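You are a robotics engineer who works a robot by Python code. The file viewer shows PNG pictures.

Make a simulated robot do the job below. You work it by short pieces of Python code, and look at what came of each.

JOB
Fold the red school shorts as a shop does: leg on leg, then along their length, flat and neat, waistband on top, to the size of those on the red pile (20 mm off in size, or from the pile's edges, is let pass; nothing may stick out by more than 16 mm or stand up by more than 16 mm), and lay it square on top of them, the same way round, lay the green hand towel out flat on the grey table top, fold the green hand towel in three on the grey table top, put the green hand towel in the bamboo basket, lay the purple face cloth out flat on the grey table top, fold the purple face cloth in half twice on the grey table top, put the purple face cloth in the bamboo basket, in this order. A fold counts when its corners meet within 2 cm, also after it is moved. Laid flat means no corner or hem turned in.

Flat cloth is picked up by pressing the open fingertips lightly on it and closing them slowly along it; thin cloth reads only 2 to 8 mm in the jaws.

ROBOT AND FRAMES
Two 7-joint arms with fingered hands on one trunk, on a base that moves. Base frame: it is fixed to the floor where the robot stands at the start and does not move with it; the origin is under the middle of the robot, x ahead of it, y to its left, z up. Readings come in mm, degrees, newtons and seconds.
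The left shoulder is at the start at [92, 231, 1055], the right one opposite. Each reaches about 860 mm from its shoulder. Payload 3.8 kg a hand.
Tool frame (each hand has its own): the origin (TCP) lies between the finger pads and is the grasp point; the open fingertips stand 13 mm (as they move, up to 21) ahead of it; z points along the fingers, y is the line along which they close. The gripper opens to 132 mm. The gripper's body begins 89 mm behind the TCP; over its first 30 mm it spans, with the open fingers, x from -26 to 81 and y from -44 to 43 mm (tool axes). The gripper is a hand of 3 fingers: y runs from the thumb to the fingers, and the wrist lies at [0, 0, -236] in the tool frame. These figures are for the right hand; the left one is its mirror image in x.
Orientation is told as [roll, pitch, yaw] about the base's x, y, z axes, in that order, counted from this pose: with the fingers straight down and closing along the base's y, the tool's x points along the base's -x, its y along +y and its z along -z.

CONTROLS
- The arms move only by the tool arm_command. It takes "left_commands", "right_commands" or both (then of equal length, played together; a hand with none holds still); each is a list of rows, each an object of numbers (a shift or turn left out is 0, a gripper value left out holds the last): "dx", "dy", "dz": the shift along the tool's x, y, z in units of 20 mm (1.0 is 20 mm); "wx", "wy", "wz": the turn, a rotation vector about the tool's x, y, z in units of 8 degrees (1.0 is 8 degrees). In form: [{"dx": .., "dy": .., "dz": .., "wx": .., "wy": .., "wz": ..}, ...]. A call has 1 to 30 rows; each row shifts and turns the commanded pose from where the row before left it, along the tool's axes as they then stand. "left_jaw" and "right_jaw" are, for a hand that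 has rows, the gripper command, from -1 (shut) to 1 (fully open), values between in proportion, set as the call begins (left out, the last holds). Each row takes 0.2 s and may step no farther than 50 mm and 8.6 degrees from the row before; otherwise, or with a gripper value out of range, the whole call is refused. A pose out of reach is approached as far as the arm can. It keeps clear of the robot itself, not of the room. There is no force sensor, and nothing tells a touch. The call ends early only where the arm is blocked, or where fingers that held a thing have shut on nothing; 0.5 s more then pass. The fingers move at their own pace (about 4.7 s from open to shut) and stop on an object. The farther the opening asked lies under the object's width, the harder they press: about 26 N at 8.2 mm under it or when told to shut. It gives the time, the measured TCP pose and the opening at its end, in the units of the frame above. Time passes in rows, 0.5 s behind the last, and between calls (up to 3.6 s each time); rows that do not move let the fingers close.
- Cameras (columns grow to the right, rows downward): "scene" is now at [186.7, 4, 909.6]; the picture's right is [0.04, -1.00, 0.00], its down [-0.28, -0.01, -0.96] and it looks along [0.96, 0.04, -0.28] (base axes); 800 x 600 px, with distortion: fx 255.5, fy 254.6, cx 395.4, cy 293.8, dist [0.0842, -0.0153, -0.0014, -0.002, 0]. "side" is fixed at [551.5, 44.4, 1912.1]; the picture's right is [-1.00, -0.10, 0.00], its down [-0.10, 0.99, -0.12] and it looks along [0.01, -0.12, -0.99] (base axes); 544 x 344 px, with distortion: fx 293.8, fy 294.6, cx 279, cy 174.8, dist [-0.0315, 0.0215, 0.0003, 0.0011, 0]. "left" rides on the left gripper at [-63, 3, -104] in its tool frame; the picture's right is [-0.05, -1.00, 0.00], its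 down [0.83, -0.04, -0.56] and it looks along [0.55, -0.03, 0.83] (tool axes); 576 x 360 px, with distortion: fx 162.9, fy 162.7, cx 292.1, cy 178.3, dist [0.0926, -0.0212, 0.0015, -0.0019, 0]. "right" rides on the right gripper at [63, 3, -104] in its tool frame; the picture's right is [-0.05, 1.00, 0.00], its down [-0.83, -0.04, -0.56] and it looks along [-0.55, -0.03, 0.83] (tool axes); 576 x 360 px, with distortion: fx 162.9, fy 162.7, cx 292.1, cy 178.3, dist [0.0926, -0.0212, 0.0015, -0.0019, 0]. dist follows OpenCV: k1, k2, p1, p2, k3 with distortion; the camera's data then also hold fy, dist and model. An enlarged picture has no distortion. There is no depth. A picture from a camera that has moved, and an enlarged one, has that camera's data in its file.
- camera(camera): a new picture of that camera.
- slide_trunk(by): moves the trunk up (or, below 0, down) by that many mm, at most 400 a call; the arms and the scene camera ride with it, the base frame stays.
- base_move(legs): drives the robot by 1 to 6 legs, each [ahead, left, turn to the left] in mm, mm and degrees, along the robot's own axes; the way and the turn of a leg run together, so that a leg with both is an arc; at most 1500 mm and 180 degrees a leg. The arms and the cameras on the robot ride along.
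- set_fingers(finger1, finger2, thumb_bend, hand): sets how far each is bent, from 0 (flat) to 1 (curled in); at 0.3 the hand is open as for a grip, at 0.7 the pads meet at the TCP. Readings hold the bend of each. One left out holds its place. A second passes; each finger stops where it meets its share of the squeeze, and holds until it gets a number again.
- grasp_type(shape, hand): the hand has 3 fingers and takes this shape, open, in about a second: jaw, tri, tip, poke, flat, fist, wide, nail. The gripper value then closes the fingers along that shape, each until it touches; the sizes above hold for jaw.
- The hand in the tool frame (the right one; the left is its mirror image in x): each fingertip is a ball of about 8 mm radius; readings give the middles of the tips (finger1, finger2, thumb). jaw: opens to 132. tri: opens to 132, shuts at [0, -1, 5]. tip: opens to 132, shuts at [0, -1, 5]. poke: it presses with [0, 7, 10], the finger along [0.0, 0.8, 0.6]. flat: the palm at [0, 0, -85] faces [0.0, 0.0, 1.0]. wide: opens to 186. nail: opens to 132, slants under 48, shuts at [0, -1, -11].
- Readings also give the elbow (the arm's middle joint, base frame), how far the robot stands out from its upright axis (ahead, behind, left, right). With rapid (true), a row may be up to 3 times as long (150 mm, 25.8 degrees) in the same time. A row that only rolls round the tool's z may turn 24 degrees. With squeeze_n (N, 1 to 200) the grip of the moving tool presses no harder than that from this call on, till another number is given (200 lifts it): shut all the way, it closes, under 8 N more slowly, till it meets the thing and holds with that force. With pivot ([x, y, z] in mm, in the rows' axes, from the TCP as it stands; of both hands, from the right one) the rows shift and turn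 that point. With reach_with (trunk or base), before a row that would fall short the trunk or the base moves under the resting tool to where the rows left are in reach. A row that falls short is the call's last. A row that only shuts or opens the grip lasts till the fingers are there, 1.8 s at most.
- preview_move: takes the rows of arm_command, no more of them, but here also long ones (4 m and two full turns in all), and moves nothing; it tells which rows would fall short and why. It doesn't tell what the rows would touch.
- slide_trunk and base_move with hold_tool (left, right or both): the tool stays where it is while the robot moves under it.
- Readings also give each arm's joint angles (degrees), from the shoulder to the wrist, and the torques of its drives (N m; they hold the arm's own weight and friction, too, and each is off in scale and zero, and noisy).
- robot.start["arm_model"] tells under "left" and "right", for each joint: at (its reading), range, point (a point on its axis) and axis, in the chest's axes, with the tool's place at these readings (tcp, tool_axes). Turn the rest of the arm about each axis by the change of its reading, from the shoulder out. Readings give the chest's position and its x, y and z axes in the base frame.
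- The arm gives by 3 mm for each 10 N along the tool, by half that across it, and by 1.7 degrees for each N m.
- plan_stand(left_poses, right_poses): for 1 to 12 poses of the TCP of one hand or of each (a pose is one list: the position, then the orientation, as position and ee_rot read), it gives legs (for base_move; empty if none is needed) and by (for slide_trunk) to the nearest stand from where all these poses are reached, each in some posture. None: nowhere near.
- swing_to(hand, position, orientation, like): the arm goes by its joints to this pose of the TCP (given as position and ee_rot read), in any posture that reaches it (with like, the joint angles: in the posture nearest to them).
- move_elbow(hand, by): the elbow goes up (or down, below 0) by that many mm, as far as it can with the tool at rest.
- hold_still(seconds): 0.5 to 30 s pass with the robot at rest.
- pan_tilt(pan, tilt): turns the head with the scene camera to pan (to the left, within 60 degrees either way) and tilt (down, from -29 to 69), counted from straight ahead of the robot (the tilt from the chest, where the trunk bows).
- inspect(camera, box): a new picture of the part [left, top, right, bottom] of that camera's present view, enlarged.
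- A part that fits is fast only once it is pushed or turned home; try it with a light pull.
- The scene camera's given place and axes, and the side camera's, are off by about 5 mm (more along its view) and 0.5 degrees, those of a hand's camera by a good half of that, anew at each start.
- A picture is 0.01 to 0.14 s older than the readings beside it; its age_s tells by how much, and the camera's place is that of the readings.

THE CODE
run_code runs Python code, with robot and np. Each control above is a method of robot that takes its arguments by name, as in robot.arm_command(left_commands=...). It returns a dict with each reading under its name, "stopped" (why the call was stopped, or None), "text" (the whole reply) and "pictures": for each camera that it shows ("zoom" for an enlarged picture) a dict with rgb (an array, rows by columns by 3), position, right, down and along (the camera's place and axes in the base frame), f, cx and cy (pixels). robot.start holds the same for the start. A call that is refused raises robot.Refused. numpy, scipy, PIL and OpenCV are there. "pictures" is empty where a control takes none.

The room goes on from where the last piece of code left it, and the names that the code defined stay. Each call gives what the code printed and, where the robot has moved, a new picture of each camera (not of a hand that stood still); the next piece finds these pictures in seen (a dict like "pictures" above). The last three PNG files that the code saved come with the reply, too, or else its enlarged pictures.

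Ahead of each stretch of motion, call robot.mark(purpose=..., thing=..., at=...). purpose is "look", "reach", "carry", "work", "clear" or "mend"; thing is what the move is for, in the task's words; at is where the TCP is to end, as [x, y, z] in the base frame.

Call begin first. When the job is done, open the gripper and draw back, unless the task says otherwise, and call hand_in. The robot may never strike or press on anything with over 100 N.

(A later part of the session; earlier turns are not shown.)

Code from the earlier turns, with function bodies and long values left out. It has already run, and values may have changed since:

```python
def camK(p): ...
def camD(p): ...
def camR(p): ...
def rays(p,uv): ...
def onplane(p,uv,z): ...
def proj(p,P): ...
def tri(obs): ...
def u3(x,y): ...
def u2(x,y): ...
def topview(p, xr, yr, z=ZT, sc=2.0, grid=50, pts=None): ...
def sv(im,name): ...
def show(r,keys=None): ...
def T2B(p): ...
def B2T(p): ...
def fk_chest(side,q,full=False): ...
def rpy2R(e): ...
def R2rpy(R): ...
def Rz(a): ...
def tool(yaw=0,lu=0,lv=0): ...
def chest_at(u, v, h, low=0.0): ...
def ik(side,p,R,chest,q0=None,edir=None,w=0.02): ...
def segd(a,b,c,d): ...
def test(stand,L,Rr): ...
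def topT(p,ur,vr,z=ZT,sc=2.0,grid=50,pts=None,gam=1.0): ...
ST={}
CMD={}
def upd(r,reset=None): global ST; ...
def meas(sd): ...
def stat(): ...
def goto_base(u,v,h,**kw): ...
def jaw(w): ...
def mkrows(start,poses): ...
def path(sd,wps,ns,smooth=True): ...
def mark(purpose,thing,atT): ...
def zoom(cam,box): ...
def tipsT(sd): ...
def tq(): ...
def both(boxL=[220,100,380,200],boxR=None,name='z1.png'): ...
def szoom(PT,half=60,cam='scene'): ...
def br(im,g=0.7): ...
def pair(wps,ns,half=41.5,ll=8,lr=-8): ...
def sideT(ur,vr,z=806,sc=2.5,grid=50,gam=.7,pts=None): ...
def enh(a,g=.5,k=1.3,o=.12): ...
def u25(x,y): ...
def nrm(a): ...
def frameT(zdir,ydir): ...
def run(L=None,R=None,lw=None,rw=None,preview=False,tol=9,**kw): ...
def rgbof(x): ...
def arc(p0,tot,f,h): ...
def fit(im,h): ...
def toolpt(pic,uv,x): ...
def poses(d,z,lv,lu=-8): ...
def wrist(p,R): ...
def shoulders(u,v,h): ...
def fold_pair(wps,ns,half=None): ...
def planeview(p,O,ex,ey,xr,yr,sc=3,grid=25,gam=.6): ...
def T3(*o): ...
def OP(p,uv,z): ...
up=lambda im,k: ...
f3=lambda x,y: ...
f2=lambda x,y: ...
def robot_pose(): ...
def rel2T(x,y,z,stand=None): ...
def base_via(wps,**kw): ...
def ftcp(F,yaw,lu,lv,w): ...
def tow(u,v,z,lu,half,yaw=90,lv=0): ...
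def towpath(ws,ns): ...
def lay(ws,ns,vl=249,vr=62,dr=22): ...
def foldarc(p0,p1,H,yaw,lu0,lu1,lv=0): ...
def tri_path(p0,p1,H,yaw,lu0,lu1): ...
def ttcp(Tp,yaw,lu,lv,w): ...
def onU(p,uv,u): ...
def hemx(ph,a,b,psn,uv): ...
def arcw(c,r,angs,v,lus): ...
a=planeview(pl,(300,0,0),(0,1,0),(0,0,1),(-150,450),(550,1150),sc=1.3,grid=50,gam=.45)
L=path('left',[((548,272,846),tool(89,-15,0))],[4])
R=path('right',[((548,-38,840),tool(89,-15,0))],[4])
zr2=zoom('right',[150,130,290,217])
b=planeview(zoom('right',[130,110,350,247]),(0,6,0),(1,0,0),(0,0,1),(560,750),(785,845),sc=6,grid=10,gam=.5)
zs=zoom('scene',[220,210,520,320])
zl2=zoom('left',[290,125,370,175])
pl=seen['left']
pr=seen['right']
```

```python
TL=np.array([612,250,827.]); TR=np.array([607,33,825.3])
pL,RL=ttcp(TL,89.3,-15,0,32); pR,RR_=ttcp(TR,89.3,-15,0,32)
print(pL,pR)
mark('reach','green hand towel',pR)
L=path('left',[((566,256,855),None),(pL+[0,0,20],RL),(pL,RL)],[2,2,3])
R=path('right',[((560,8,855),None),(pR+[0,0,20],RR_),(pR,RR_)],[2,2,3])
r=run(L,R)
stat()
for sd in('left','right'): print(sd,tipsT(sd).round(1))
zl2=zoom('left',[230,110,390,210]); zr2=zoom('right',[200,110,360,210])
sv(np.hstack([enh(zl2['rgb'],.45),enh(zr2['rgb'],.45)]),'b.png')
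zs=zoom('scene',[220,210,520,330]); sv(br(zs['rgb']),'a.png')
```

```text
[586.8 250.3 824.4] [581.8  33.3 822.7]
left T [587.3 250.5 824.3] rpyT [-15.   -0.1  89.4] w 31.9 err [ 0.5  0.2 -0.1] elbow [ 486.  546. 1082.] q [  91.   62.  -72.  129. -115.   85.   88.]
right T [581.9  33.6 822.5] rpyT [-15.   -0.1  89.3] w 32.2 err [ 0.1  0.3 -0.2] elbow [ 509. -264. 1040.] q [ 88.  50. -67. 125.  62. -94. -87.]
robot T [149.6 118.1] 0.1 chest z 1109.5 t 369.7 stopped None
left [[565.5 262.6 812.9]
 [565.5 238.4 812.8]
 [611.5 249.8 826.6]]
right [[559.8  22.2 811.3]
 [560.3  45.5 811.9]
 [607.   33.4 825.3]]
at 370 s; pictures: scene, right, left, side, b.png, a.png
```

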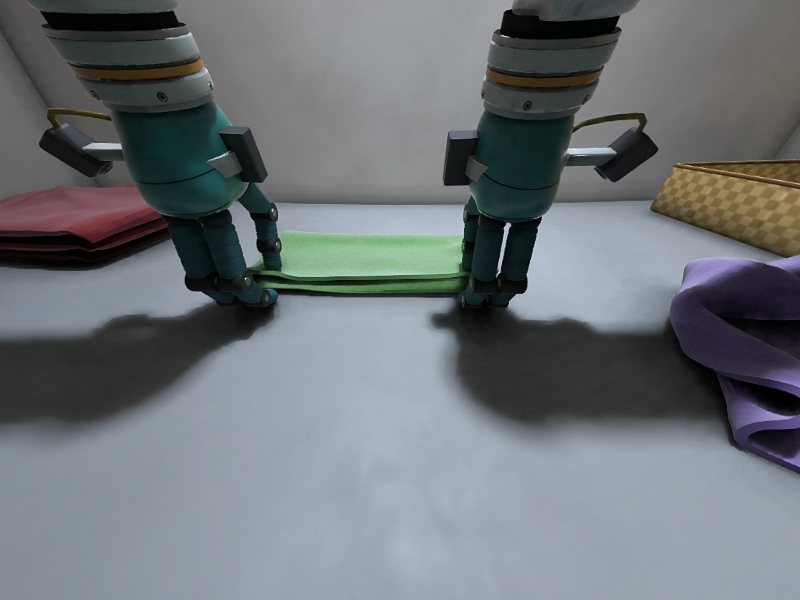

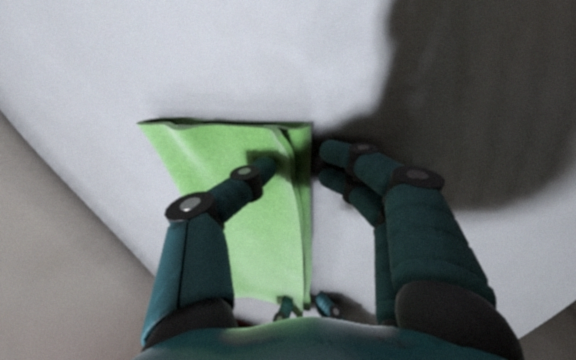

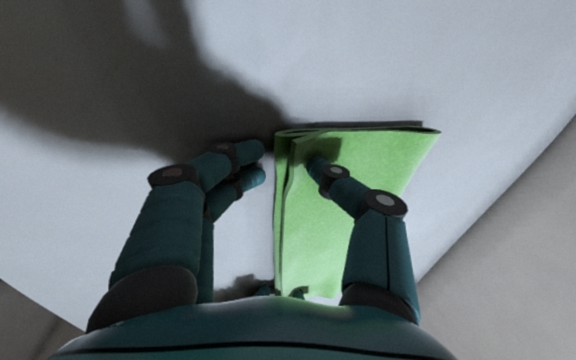

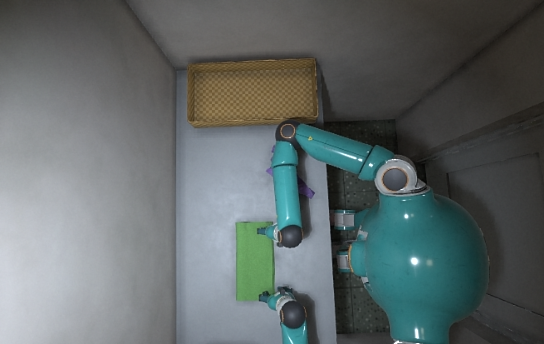

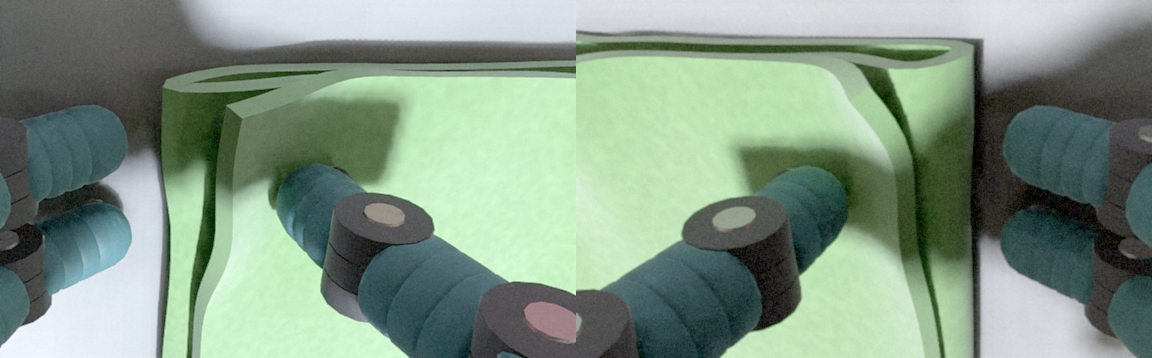

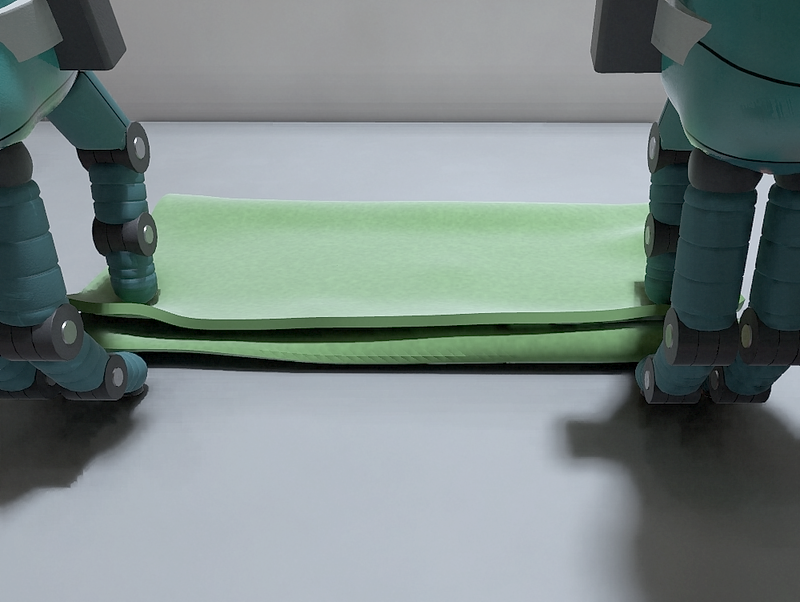

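```python
print('L nose',[OP(zl2,(164,88),z)[0] for z in(806,812)],[OP(zl2,(164,200),z)[0] for z in(806,812)])
print('L hem',[OP(zl2,(222,180),z)[0] for z in(820,828)])
print('L thumb ball',OP(zl2,(310,198),826.6),'finger ball',OP(zl2,(95,142),812.9))
print('R nose',[OP(zr2,(975-576,170),z)[0] for z in(806,812)])
print('R hem',[OP(zr2,(912-576,190),z)[0] for z in(820,828)])
print('R thumb ball',OP(zr2,(813-576,200),825.3),'finger ball',OP(zr2,(1038-576,142),811.3))
```

```text
L nose [array([578.4, 272.5, 806. ]), array([577.4, 274.6, 812. ])] [array([577.9, 245.9, 806. ]), array([576.9, 249.4, 812. ])]
L hem [array([587.8, 257.4, 820. ]), array([585.5, 261.7, 828. ])]
L thumb ball [[605.  255.  826.6]] finger ball [[563.1 264.6 812.9]]
R nose [array([570. ,  30.6, 806. ]), array([569. ,  27.6, 812. ])]
R hem [array([580.7,  28.9, 820. ]), array([578.4,  24.4, 828. ])]
R thumb ball [[600.7  30.  825.3]] finger ball [[556.5  20.9 811.3]]
at 370 s; pictures: none, as the robot has not moved
```

```python
TL=np.array([620,250,827.]); TR=np.array([614,33,825.3])
pL,RL=ttcp(TL,89.3,-15,0,32); pR,RR_=ttcp(TR,89.3,-15,0,32)
L=path('left',[(pL+[-4,0,5],RL),(pL,RL)],[1,2]); R=path('right',[(pR+[-4,0,5],RR_),(pR,RR_)],[1,2])
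r=run(L,R)
L=path('left',[ttcp(TL,89.3,-20.5,0,20)],[4]); R=path('right',[ttcp(TR,89.3,-20.5,0,20)],[4])
r=run(L,R,lw=20,rw=20)
stat()
for sd in('left','right'): print(sd,tipsT(sd).round(1))
zl2=zoom('left',[230,110,390,210]); zr2=zoom('right',[200,110,360,210])
sv(np.hstack([enh(zl2['rgb'],.45),enh(zr2['rgb'],.45)]),'b.png')
zs=zoom('scene',[220,210,520,330]); sv(br(zs['rgb']),'a.png')
```

```text
left T [600.8 249.8 824. ] rpyT [-20.4  -0.1  89.3] w 13.1 err [ 0.  -0.4 -0.1] elbow [ 485.  546. 1078.] q [  90.   62.  -73.  130. -122.   85.   90.]
right T [594.9  33.5 822.8] rpyT [-20.6  -0.3  89.3] w 15.5 err [0.1 0.3 0.4] elbow [ 508. -265. 1039.] q [ 87.  50. -68. 127.  56. -94. -86.]
robot T [149.6 118.1] 0.1 chest z 1109.5 t 372.6 stopped None
left [[588.1 262.3 813.6]
 [589.  238.6 814.7]
 [615.5 249.2 826. ]]
right [[580.7  22.1 812.6]
 [581.3  45.8 811.6]
 [611.5  33.5 824.8]]
at 373 s; pictures: scene, right, left, side, b.png, a.png
```

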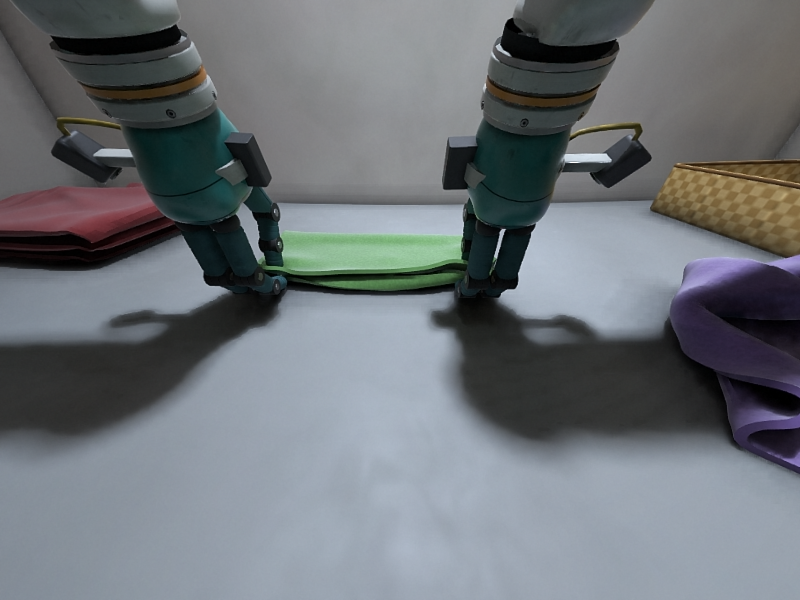

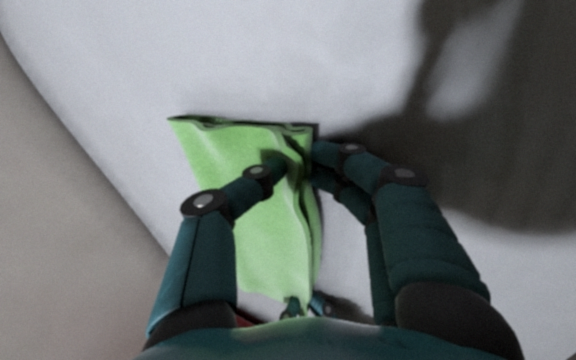

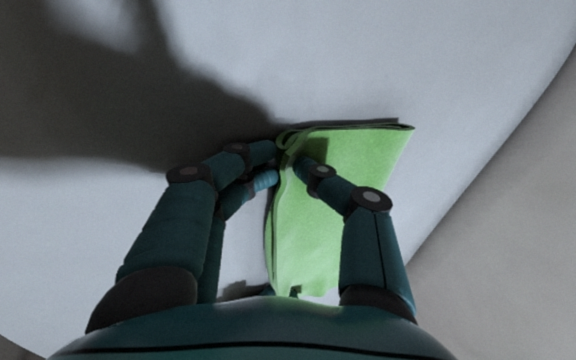

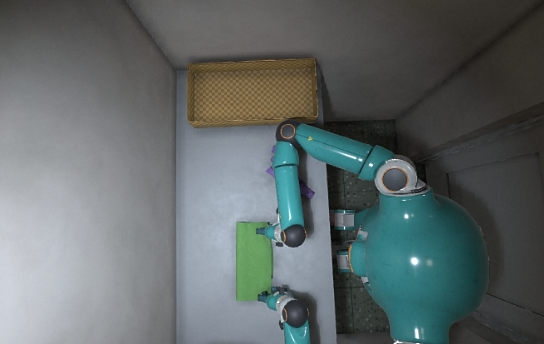

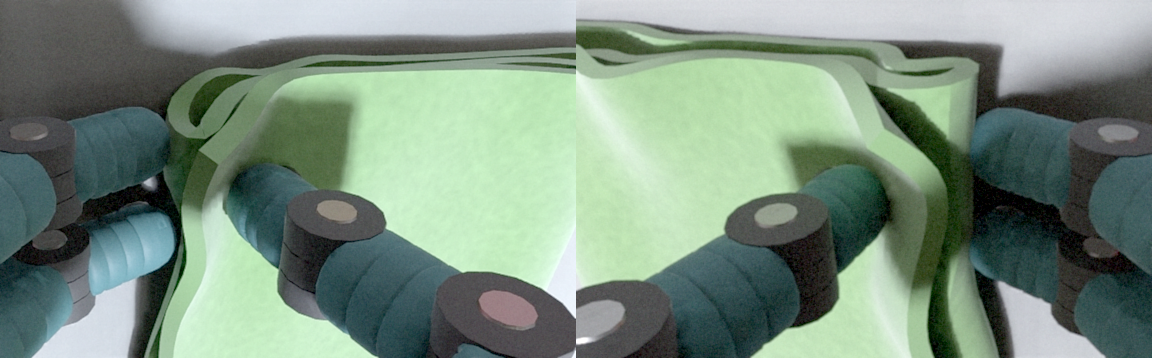

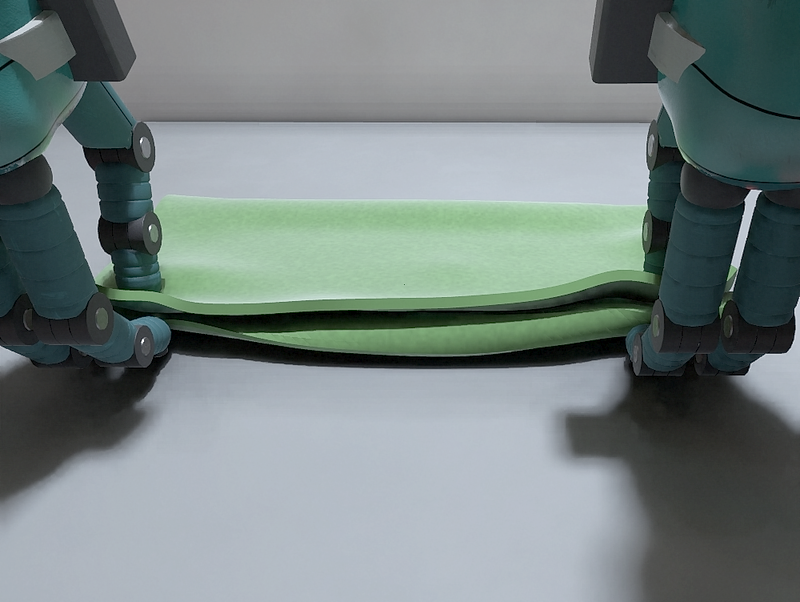

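```python
pl,Rl=CMD['left'];pr,Rr=CMD['right']
L=path('left',[(B2T(pl)+[2,0,-1],tool(89.3,-25,0))],[5]);R=path('right',[(B2T(pr)+[3,0,-1],tool(89.3,-25,0))],[5])
r=run(L,R,lw=1,rw=1,squeeze_n=12)
stat()
for sd in('left','right'): print(sd,tipsT(sd).round(1))
zl2=zoom('left',[230,110,390,210]); zr2=zoom('right',[200,110,360,210])
sv(np.hstack([enh(zl2['rgb'],.45),enh(zr2['rgb'],.45)]),'b.png')
zs=zoom('scene',[220,210,520,330]); sv(br(zs['rgb']),'a.png')
```

```text
left T [603.1 250.1 823.6] rpyT [-24.8   0.   89.1] w 8.5 err [ 0.3 -0.1  0.5] elbow [ 482.  548. 1073.] q [  89.   62.  -74.  133. -128.   85.   93.]
right T [597.9  33.4 821.3] rpyT [-25.   -0.5  89.4] w 13.0 err [ 0.1  0.2 -0.1] elbow [ 507. -266. 1035.] q [ 87.  50. -70. 129.  50. -94. -83.]
robot T [149.6 118.1] 0.1 chest z 1109.5 t 374.2 stopped None
left [[595.9 262.6 816.2]
 [594.9 238.9 816.5]
 [613.9 249.7 825.2]]
right [[587.3  21.7 810.3]
 [586.9  45.3 811.5]
 [611.2  33.3 824.2]]
at 374 s; pictures: scene, right, left, side, b.png, a.png
```

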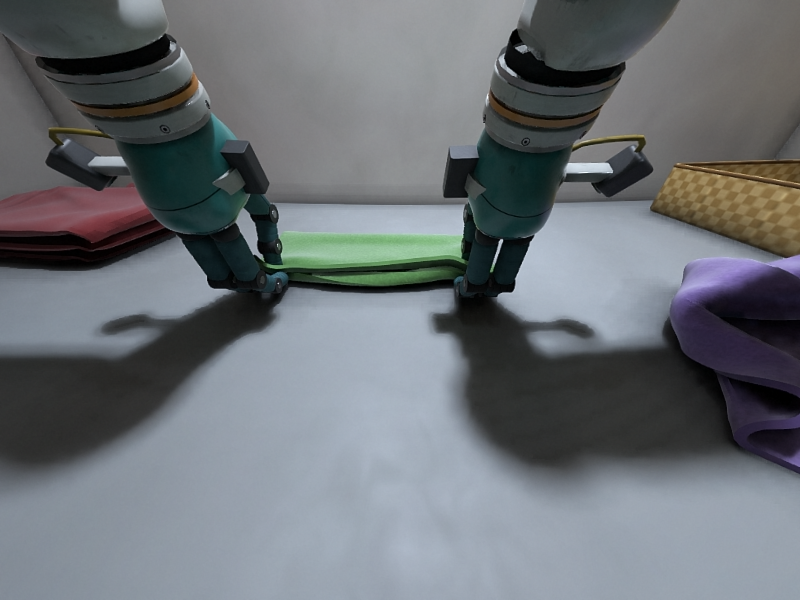

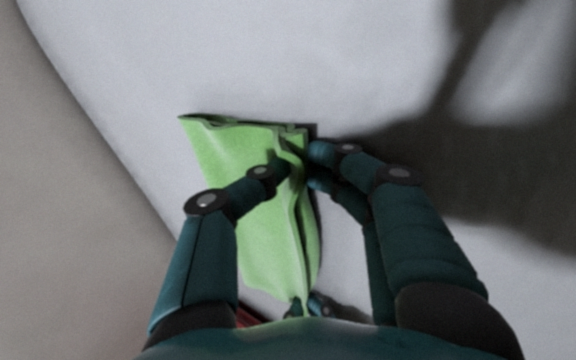

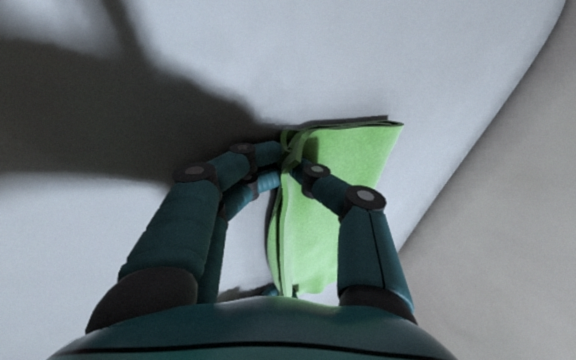

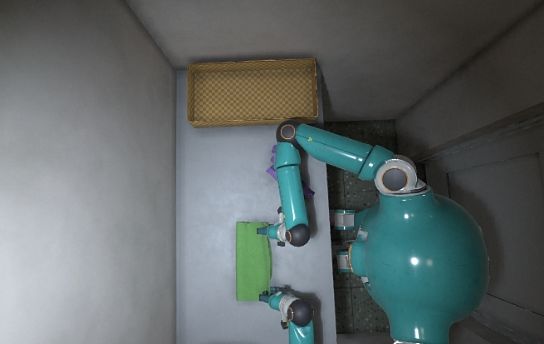

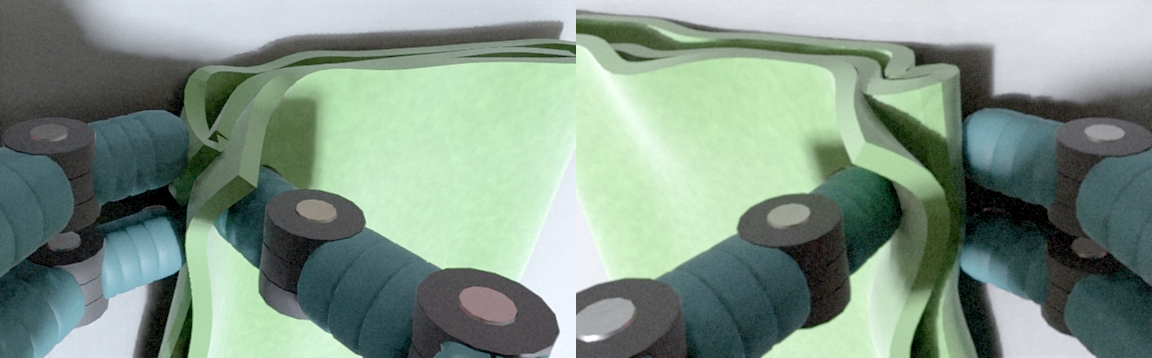

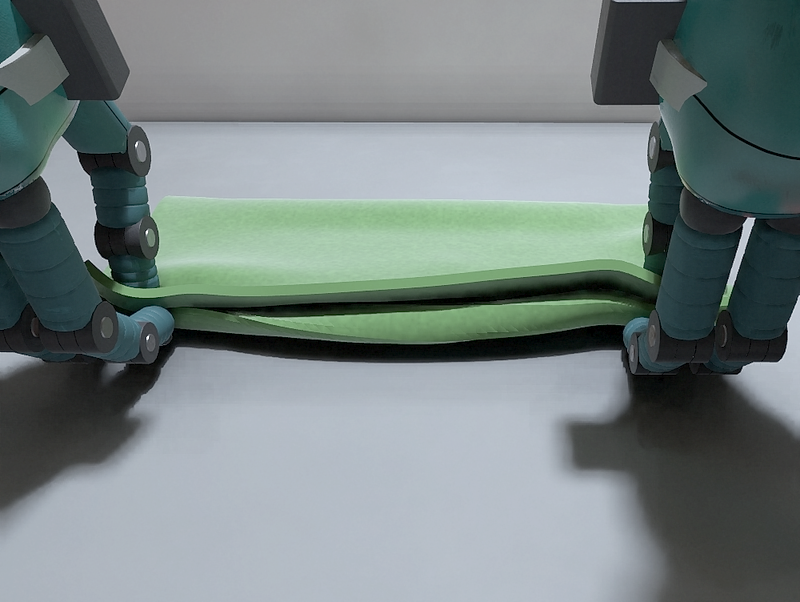

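```python
mark('carry','green hand towel',(448,-452,845))
L=path('left',[((608,250,845),tool(89.5,-23,0)),((622,250,888),tool(90,-17,0))],[2,2])
R=path('right',[((604,33,843),tool(89.5,-23,0)),((620,33,886),tool(90,-17,0))],[2,2])
r=run(L,R)
stat()
zl2=zoom('left',[230,90,420,209]); zr2=zoom('right',[170,90,360,209])
sv(np.hstack([enh(zl2['rgb'],.45),enh(zr2['rgb'],.45)]),'b.png')
zs=zoom('scene',[220,150,520,310]); sv(br(zs['rgb']),'a.png')
```

```text
left T [622.6 249.8 887.2] rpyT [-16.8   0.2  90. ] w 7.9 err [ 0.6 -0.2 -0.8] elbow [ 489.  542. 1116.] q [  97.   63.  -68.  125. -106.   87.   84.]
right T [620.1  33.1 886. ] rpyT [-16.8   0.2  89.9] w 12.8 err [0.1 0.1 0. ] elbow [ 518. -261. 1079.] q [ 94.  51. -62. 121.  70. -96. -93.]
robot T [149.6 118.1] 0.1 chest z 1109.6 t 375.5 stopped None
at 376 s; pictures: scene, right, left, side, b.png, a.png
```

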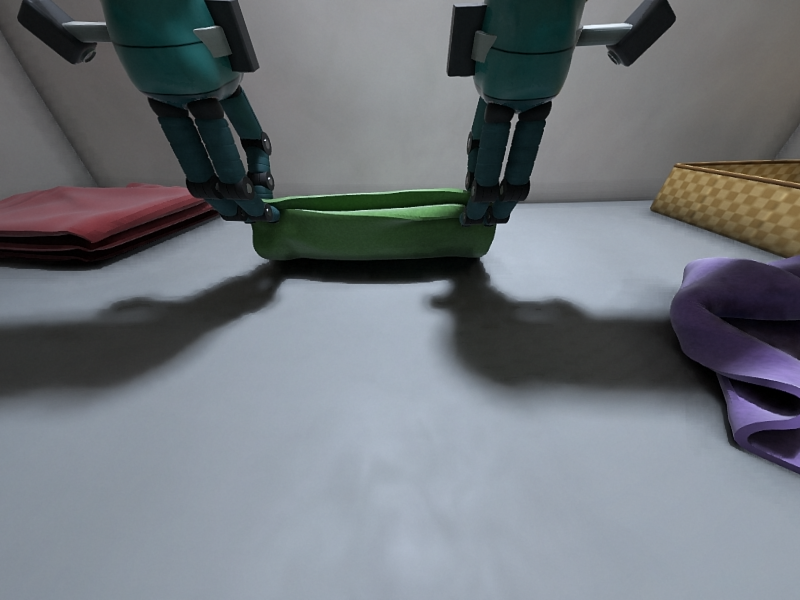

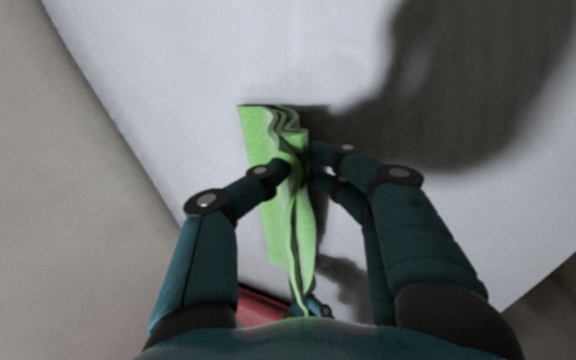

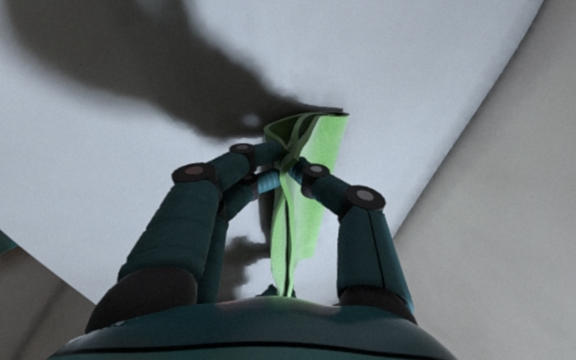

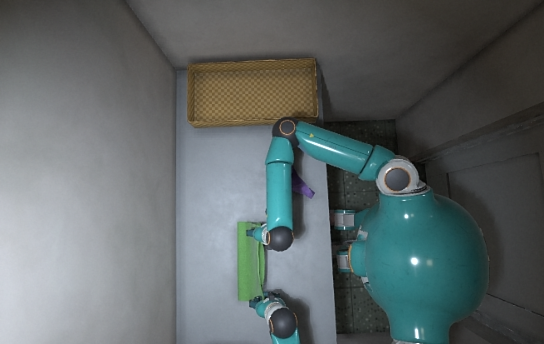

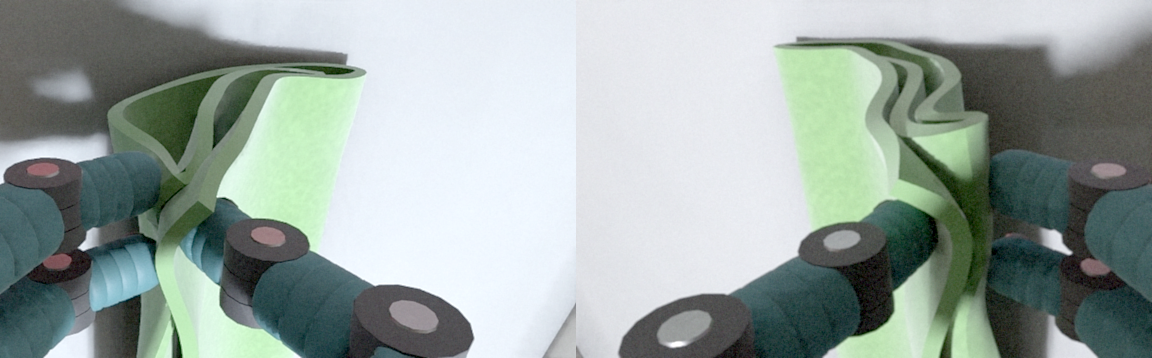

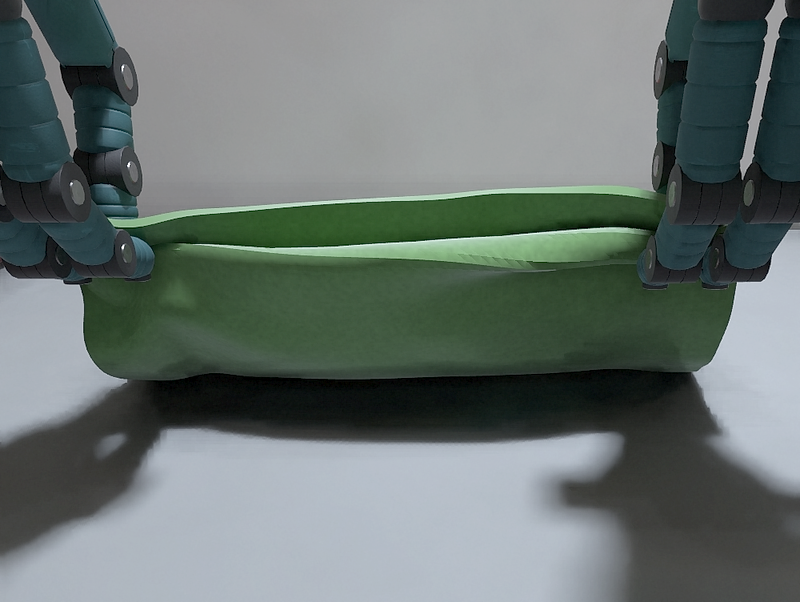

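```python
def pairw(wps,ns,half):
    """wps: (u,v,z,phi,lean); phi = direction right hand -> left hand"""
    Lw=[];Rw=[]
    for (u,v,z,ph,le) in wps:
        d=np.array([np.cos(np.radians(ph)),np.sin(np.radians(ph)),0])*half; M=np.array([u,v,z],float); Rr=Rz(ph-90)@tool(90,le,0)
        Lw.append((M+d,Rr)); Rw.append((M-d,Rr))
    return path('left',Lw,ns),path('right',Rw,ns)
HT=108.8
L,R=pairw([(650,143,945,90,-14),(665,165,990,76,-13),(672,205,1005,55,-13)],[3,3,5],HT)
r=run(L,R)
stat()
def relof(p):
    u,v,h=robot_pose(); return Rz(-h)@(np.array(p)-[u,v,0])
for sd in('left','right'):
    e=relof(B2T(ST[sd+'_elbow'])); print(sd,'elbow rel',e.round(0),'-> at stand',rel2T(*e,stand=(165,-120,-55)).round(0))
print(ST['stands out'])
zs=zoom('scene',[150,20,600,300]); sv(br(zs['rgb']),'a.png')
```

```text
left T [ 735.1  294.3 1004.4] rpyT [-13.    0.1  55.4] w 6.6 err [ 0.7  0.1 -0.6] elbow [ 492.  535. 1159.] q [106.  64. -59.  91. -87.  92.  17.]
right T [ 609.4  115.8 1004.5] rpyT [-13.    0.2  55.3] w 11.6 err [-0.1 -0.1 -0.5] elbow [ 539. -150. 1213.] q [ 124.   38.  -73.  100.   96. -100.  -56.]
robot T [149.6 118.1] 0.1 chest z 1109.9 t 378.5 stopped None
left elbow rel [ 343.  416. 1159.] -> at stand [ 703. -163. 1159.]
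right elbow rel [ 388. -269. 1213.] -> at stand [ 167. -593. 1213.]
[630.0, 280.0, 490.0, 320.0]
at 379 s; pictures: scene, right, left, side, a.png
```

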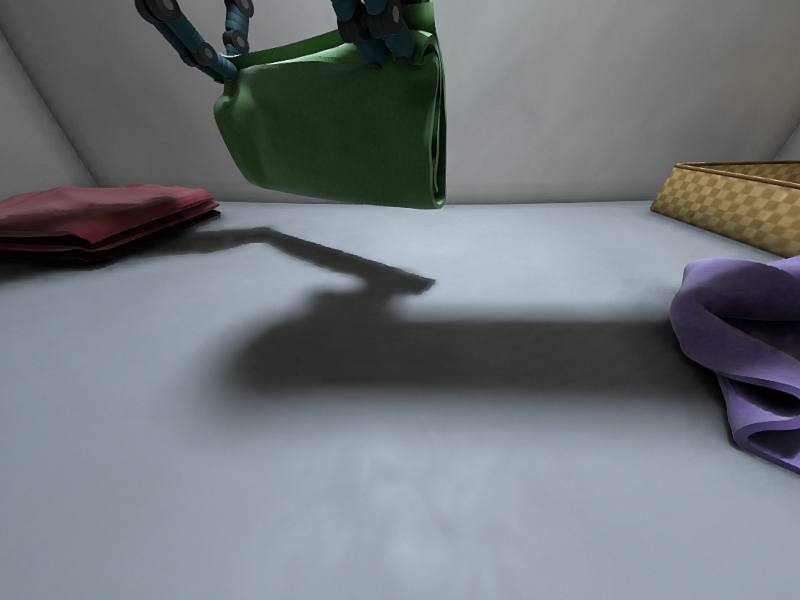

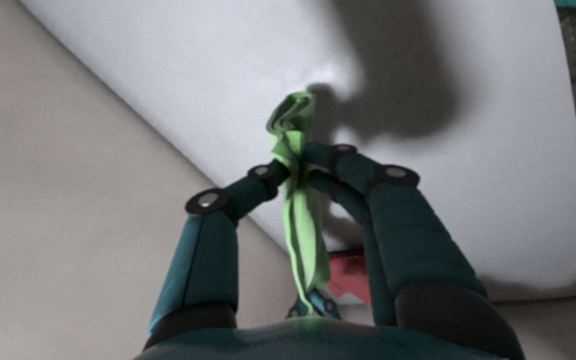

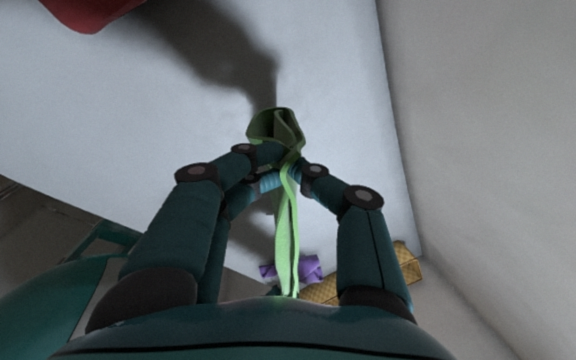

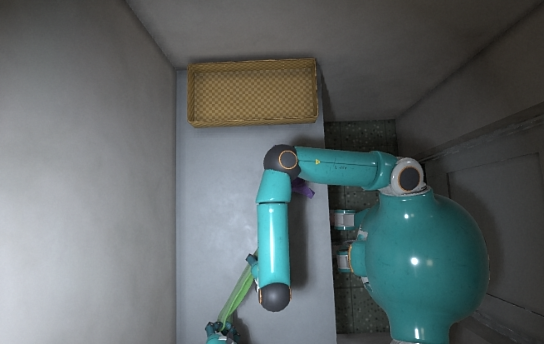

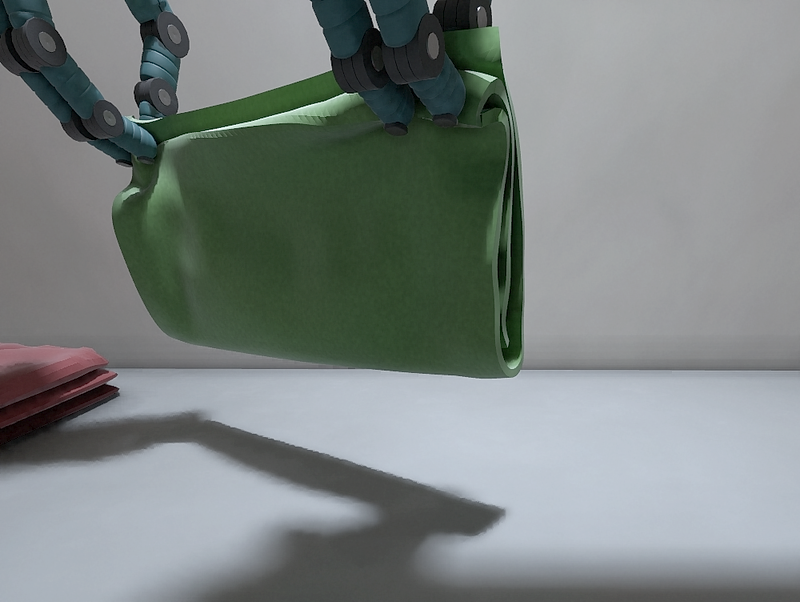

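```python
for u in (580,595,610): print(onU(zs,(511,378),u),onU(zs,(505,347),u),onU(zs,(498,28),u),onU(zs,(480,72),u))
for u in (735,750,765): print(onU(zs,(163,333),u))
print(tipsT('right').round(0))
```

```text
[[580.   77.1 891.8]] [[580.   81.2 906.2]] [[ 580.    92.8 1012. ]] [[ 580.    98.4 1000.8]]
[[595.   74.6 887.5]] [[595.   79.1 902.9]] [[ 595.    91.3 1015.3]] [[ 595.    97.3 1003.4]]
[[610.   72.2 883.2]] [[610.   76.9 899.5]] [[ 610.    89.9 1018.6]] [[ 610.    96.2 1006.1]]
[[735.  322.6 881.5]]
[[750.  330.6 878.5]]
[[765.  338.5 875.5]]
[[ 595.  111.  998.]
 [ 606.  133.  997.]
 [ 620.  108. 1005.]]
at 379 s; pictures: none, as the robot has not moved
```

```python
L,R=pairw([(672,205,1033,56,-13)],[2],HT)
r=run(L,R)
e=relof(B2T(ST['right_elbow'])); print(rel2T(*e,stand=(165,-55,-57)).round(0))
r=goto_base(165,-55,-57)
stat(); print(ST['stands out'])
```

```text
[ 146. -520. 1238.]
left T [ 651.4 -432.9 1032.3] rpyT [-13.    0.2   1.1] w 4.8 err [0. 0. 0.] elbow [ 704. -101. 1172.] q [108.  64. -58.  89. -86.  94.  17.]
right T [ 433.6 -436.9 1032.7] rpyT [-13.1   0.1   1. ] w 10.4 err [0. 0. 0.] elbow [ 170. -524. 1238.] q [ 129.   40.  -74.   98.   99. -100.  -59.]
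robot T [164.5 -62.7] -54.8 chest z 1110.6 t 384.3 stopped None
[630.0, 280.0, 490.0, 320.0]
at 384 s; pictures: scene, right, left, side
```

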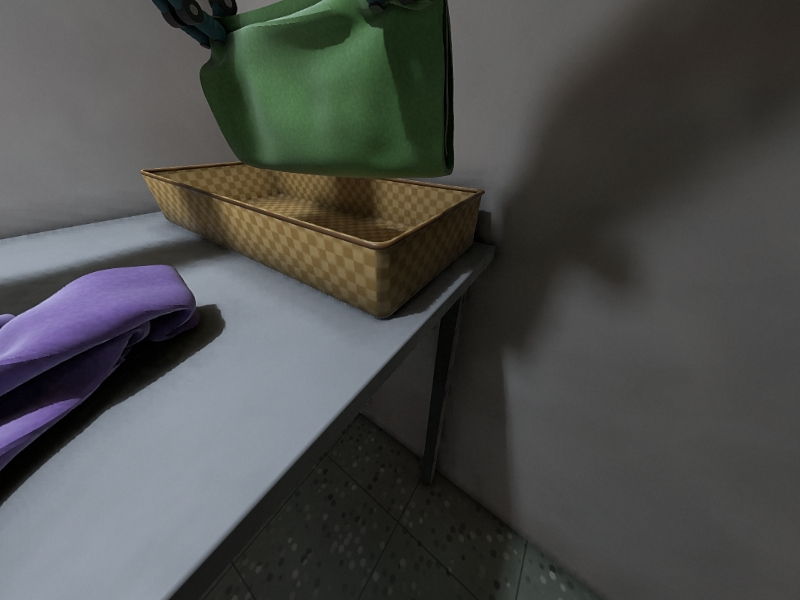

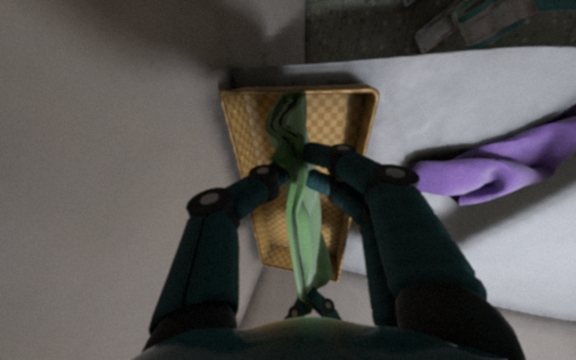

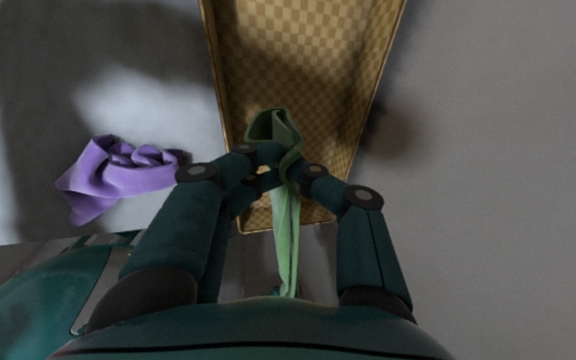

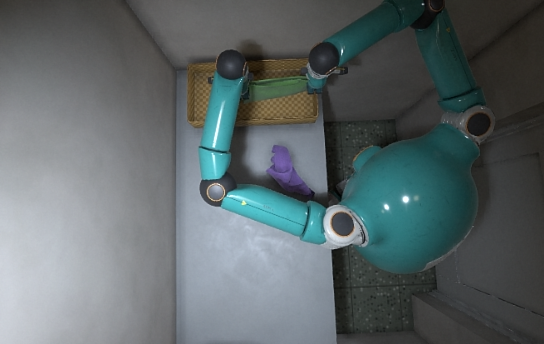

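```python
zl2=zoom('left',[225,95,365,215]); zr2=zoom('right',[225,80,365,200])
sv(np.hstack([enh(zl2['rgb'],.45),enh(zr2['rgb'],.45)]),'b.png')
zs=zoom('scene',[130,0,500,278]); sv(br(zs['rgb'],.6),'a.png')
ps_=seen['scene']; pr=seen['right']; pl=seen['left']
print('near-left rim corner',T3((ps_,(382,246)),(pr,(378,89))),OP(ps_,(382,246),875),OP(pr,(378,89),875))
print('near-right rim corner',T3((ps_,(484,191)),(pr,(221,91))),OP(pr,(221,91),875))
print('left cam',OP(pl,(242,232),875),OP(pl,(336,219),875),OP(pl,(200,2),875),OP(pl,(408,2),875))
sv(np.hstack([topT(pr,(360,920),(-640,-330),z=875,sc=1.6,grid=20,gam=.6),topT(pl,(360,920),(-640,-330),z=875,sc=1.6,grid=20,gam=.6)]),'c.png')
```

```text
near-left rim corner (array([ 396., -364.,  880.]), [2.1, 2.1]) [[ 401.1 -373.2  875. ]] [[ 398.8 -361.9  875. ]]
near-right rim corner (array([ 396., -584.,  879.]), [3.1, 3.1]) [[ 399.  -585.8  875. ]]
left cam [[ 398.3 -372.4  875. ]] [[ 398.7 -605.1  875. ]] [[ 756.2 -368.4  875. ]] [[ 783.1 -605.1  875. ]]
at 387 s; pictures: b.png, a.png, c.png
```

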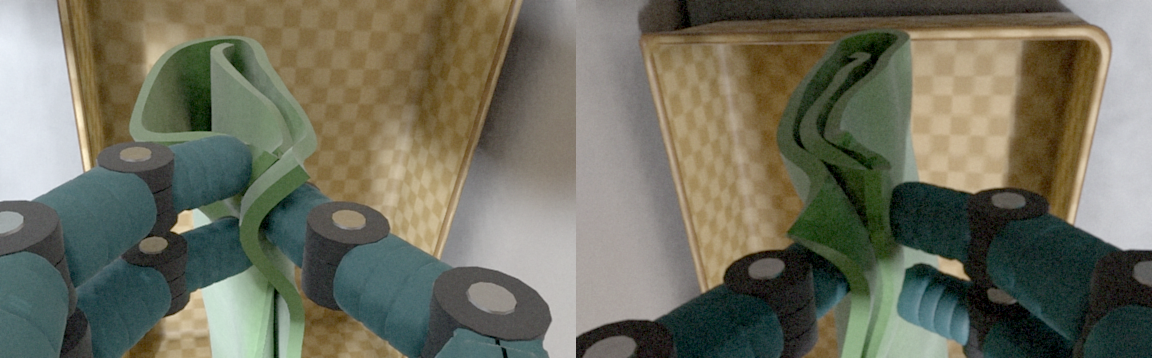

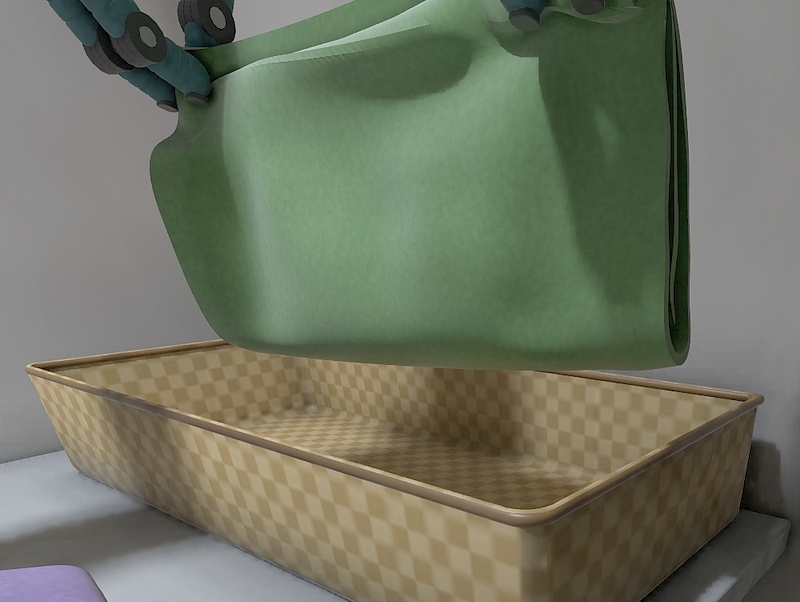

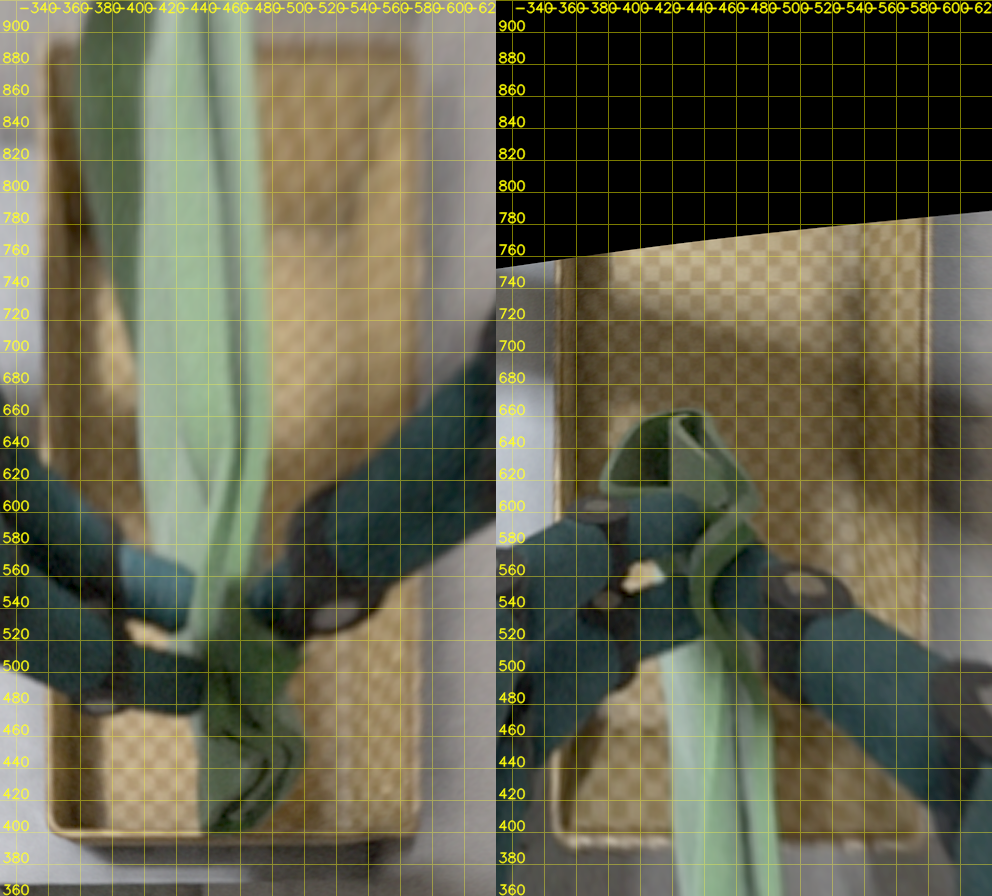

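```python
print('wall at floor',OP(pr,(305,10),0),OP(pr,(305,58),0))
r=robot.move_elbow(hand='right',by=90); upd(r); print(B2T(ST['right_elbow']).round(0))
L,R=pairw([(558,-490,1010,0,-13),(561,-535,975,0,-14),(561,-545,940,0,-15)],[3,3,2],HT)
L=[(p+T2B([0,-4,0])*min(1,(i+1)/5),Rr) for i,(p,Rr) in enumerate(L)]; R=[(p+T2B([0,5,0])*min(1,(i+1)/5),Rr) for i,(p,Rr) in enumerate(R)]
r=run(L,R)
stat()
zl2=zoom('left',[205,75,385,215]); zr2=zoom('right',[205,65,385,205])
sv(np.hstack([enh(zl2['rgb'],.45),enh(zr2['rgb'],.45)]),'b.png')
zs=zoom('scene',[230,60,530,285]); sv(br(zs['rgb'],.6),'a.png')
```

```text
wall at floor [[ 163.3 -601.5    0. ]] [[ 340.6 -599.1    0. ]]
[ 157. -480. 1322.]
left T [ 668.7 -549.6  940. ] rpyT [-14.7  -0.2   0. ] w 4.8 err [-1.1 -0.6  0. ] elbow [ 656. -193. 1129.] q [106.  44. -64.  60. -95.  83.   4.]
right T [ 451.3 -540.9  940.2] rpyT [-14.9  -0.2   0.2] w 10.4 err [-0.9 -0.9  0.2] elbow [ 168. -513. 1261.] q [ 136.   40. -107.   89.  104.  -73.  -73.]
robot T [164.3 -63. ] -54.8 chest z 1111.2 t 390.2 stopped None
at 391 s; pictures: scene, right, left, side, b.png, a.png
```

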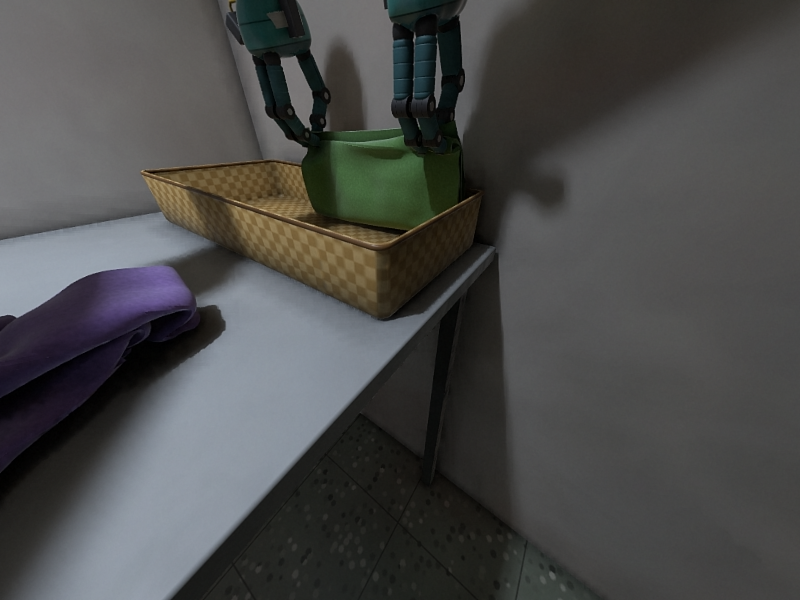

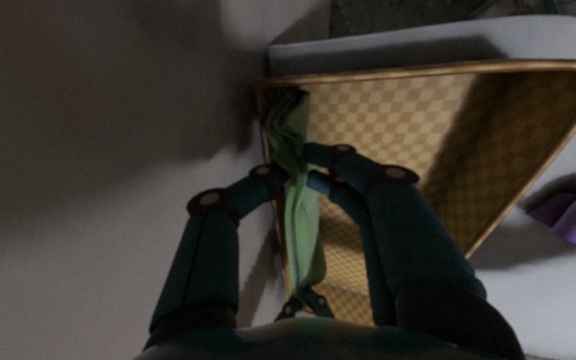

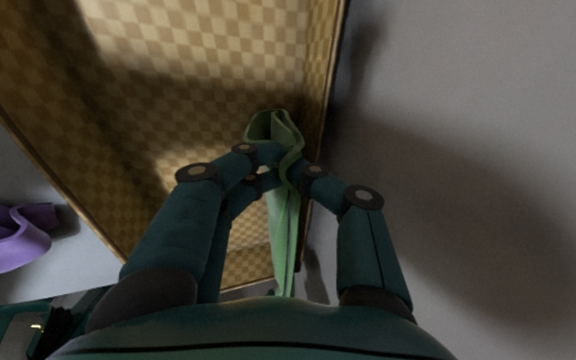

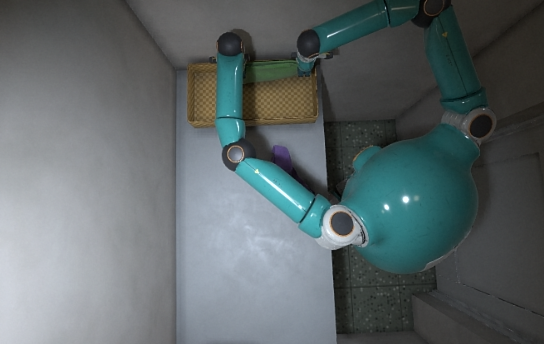

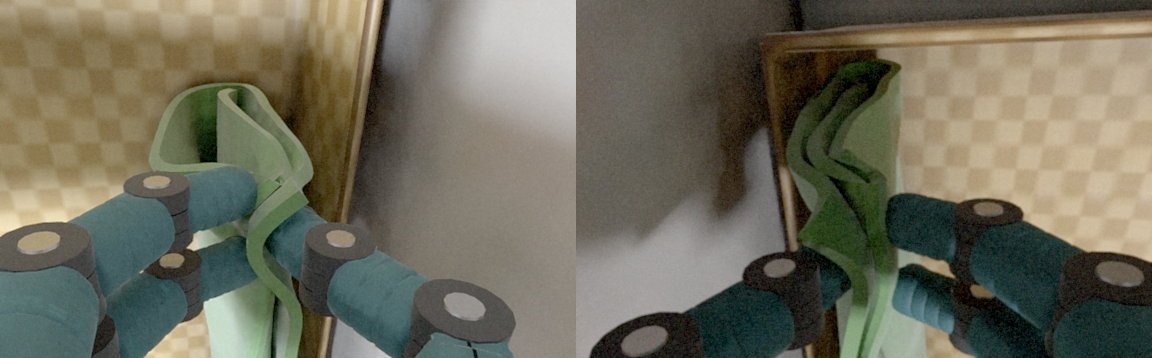

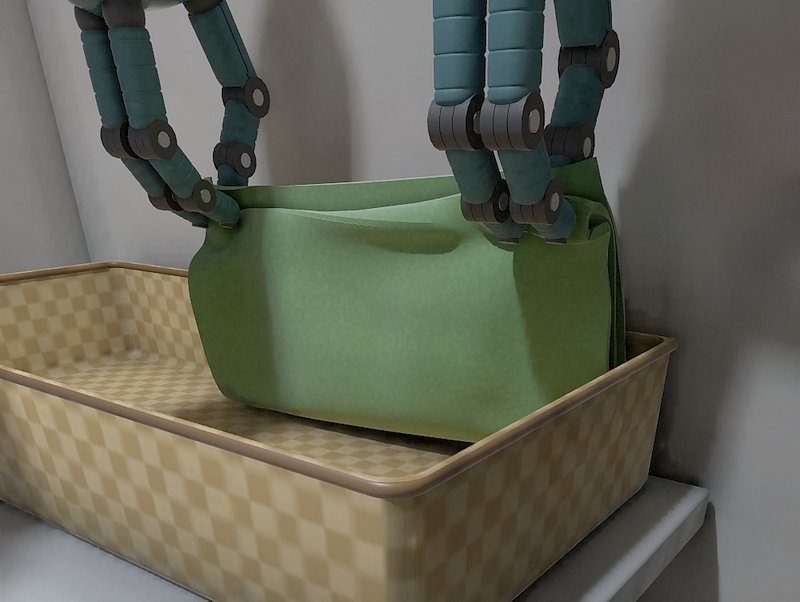

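```python
def pw(wps,ns):
    Lw=[((670,v-4,z),tool(0,0,le)) for v,z,le in wps]; Rw=[((452.3,v+5,z),tool(0,0,le)) for v,z,le in wps]
    return path('left',Lw,ns),path('right',Rw,ns)
L,R=pw([(-536,924,16),(-514,902,17),(-486,876,18)],[2,2,3])
r=run(L,R)
stat()
zl2=zoom('left',[205,75,405,215]); zr2=zoom('right',[185,65,385,205])
sv(np.hstack([enh(zl2['rgb'],.45),enh(zr2['rgb'],.45)]),'b.png')
zs=zoom('scene',[230,90,500,292]); sv(br(zs['rgb'],.6),'a.png')
sv(sideT((380,760),(-620,-350),z=812,sc=2.2,grid=20),'c.png')
```

```text
left T [ 669.  -490.6  876.8] rpyT [-18.1  -0.1  -0.2] w 4.7 err [-1.  -0.6  0.8] elbow [ 701. -120. 1093.] q [ 95.  57. -63.  83. -98.  74.  12.]
right T [ 451.4 -481.1  876.4] rpyT [-17.8  -0.1   0. ] w 10.4 err [-0.9 -0.1  0.4] elbow [ 205. -497. 1245.] q [ 135.   32. -110.   97.   97.  -68.  -56.]
robot T [164.3 -62.9] -54.8 chest z 1109.0 t 392.6 stopped None
at 393 s; pictures: scene, right, left, side, b.png, a.png, c.png
```

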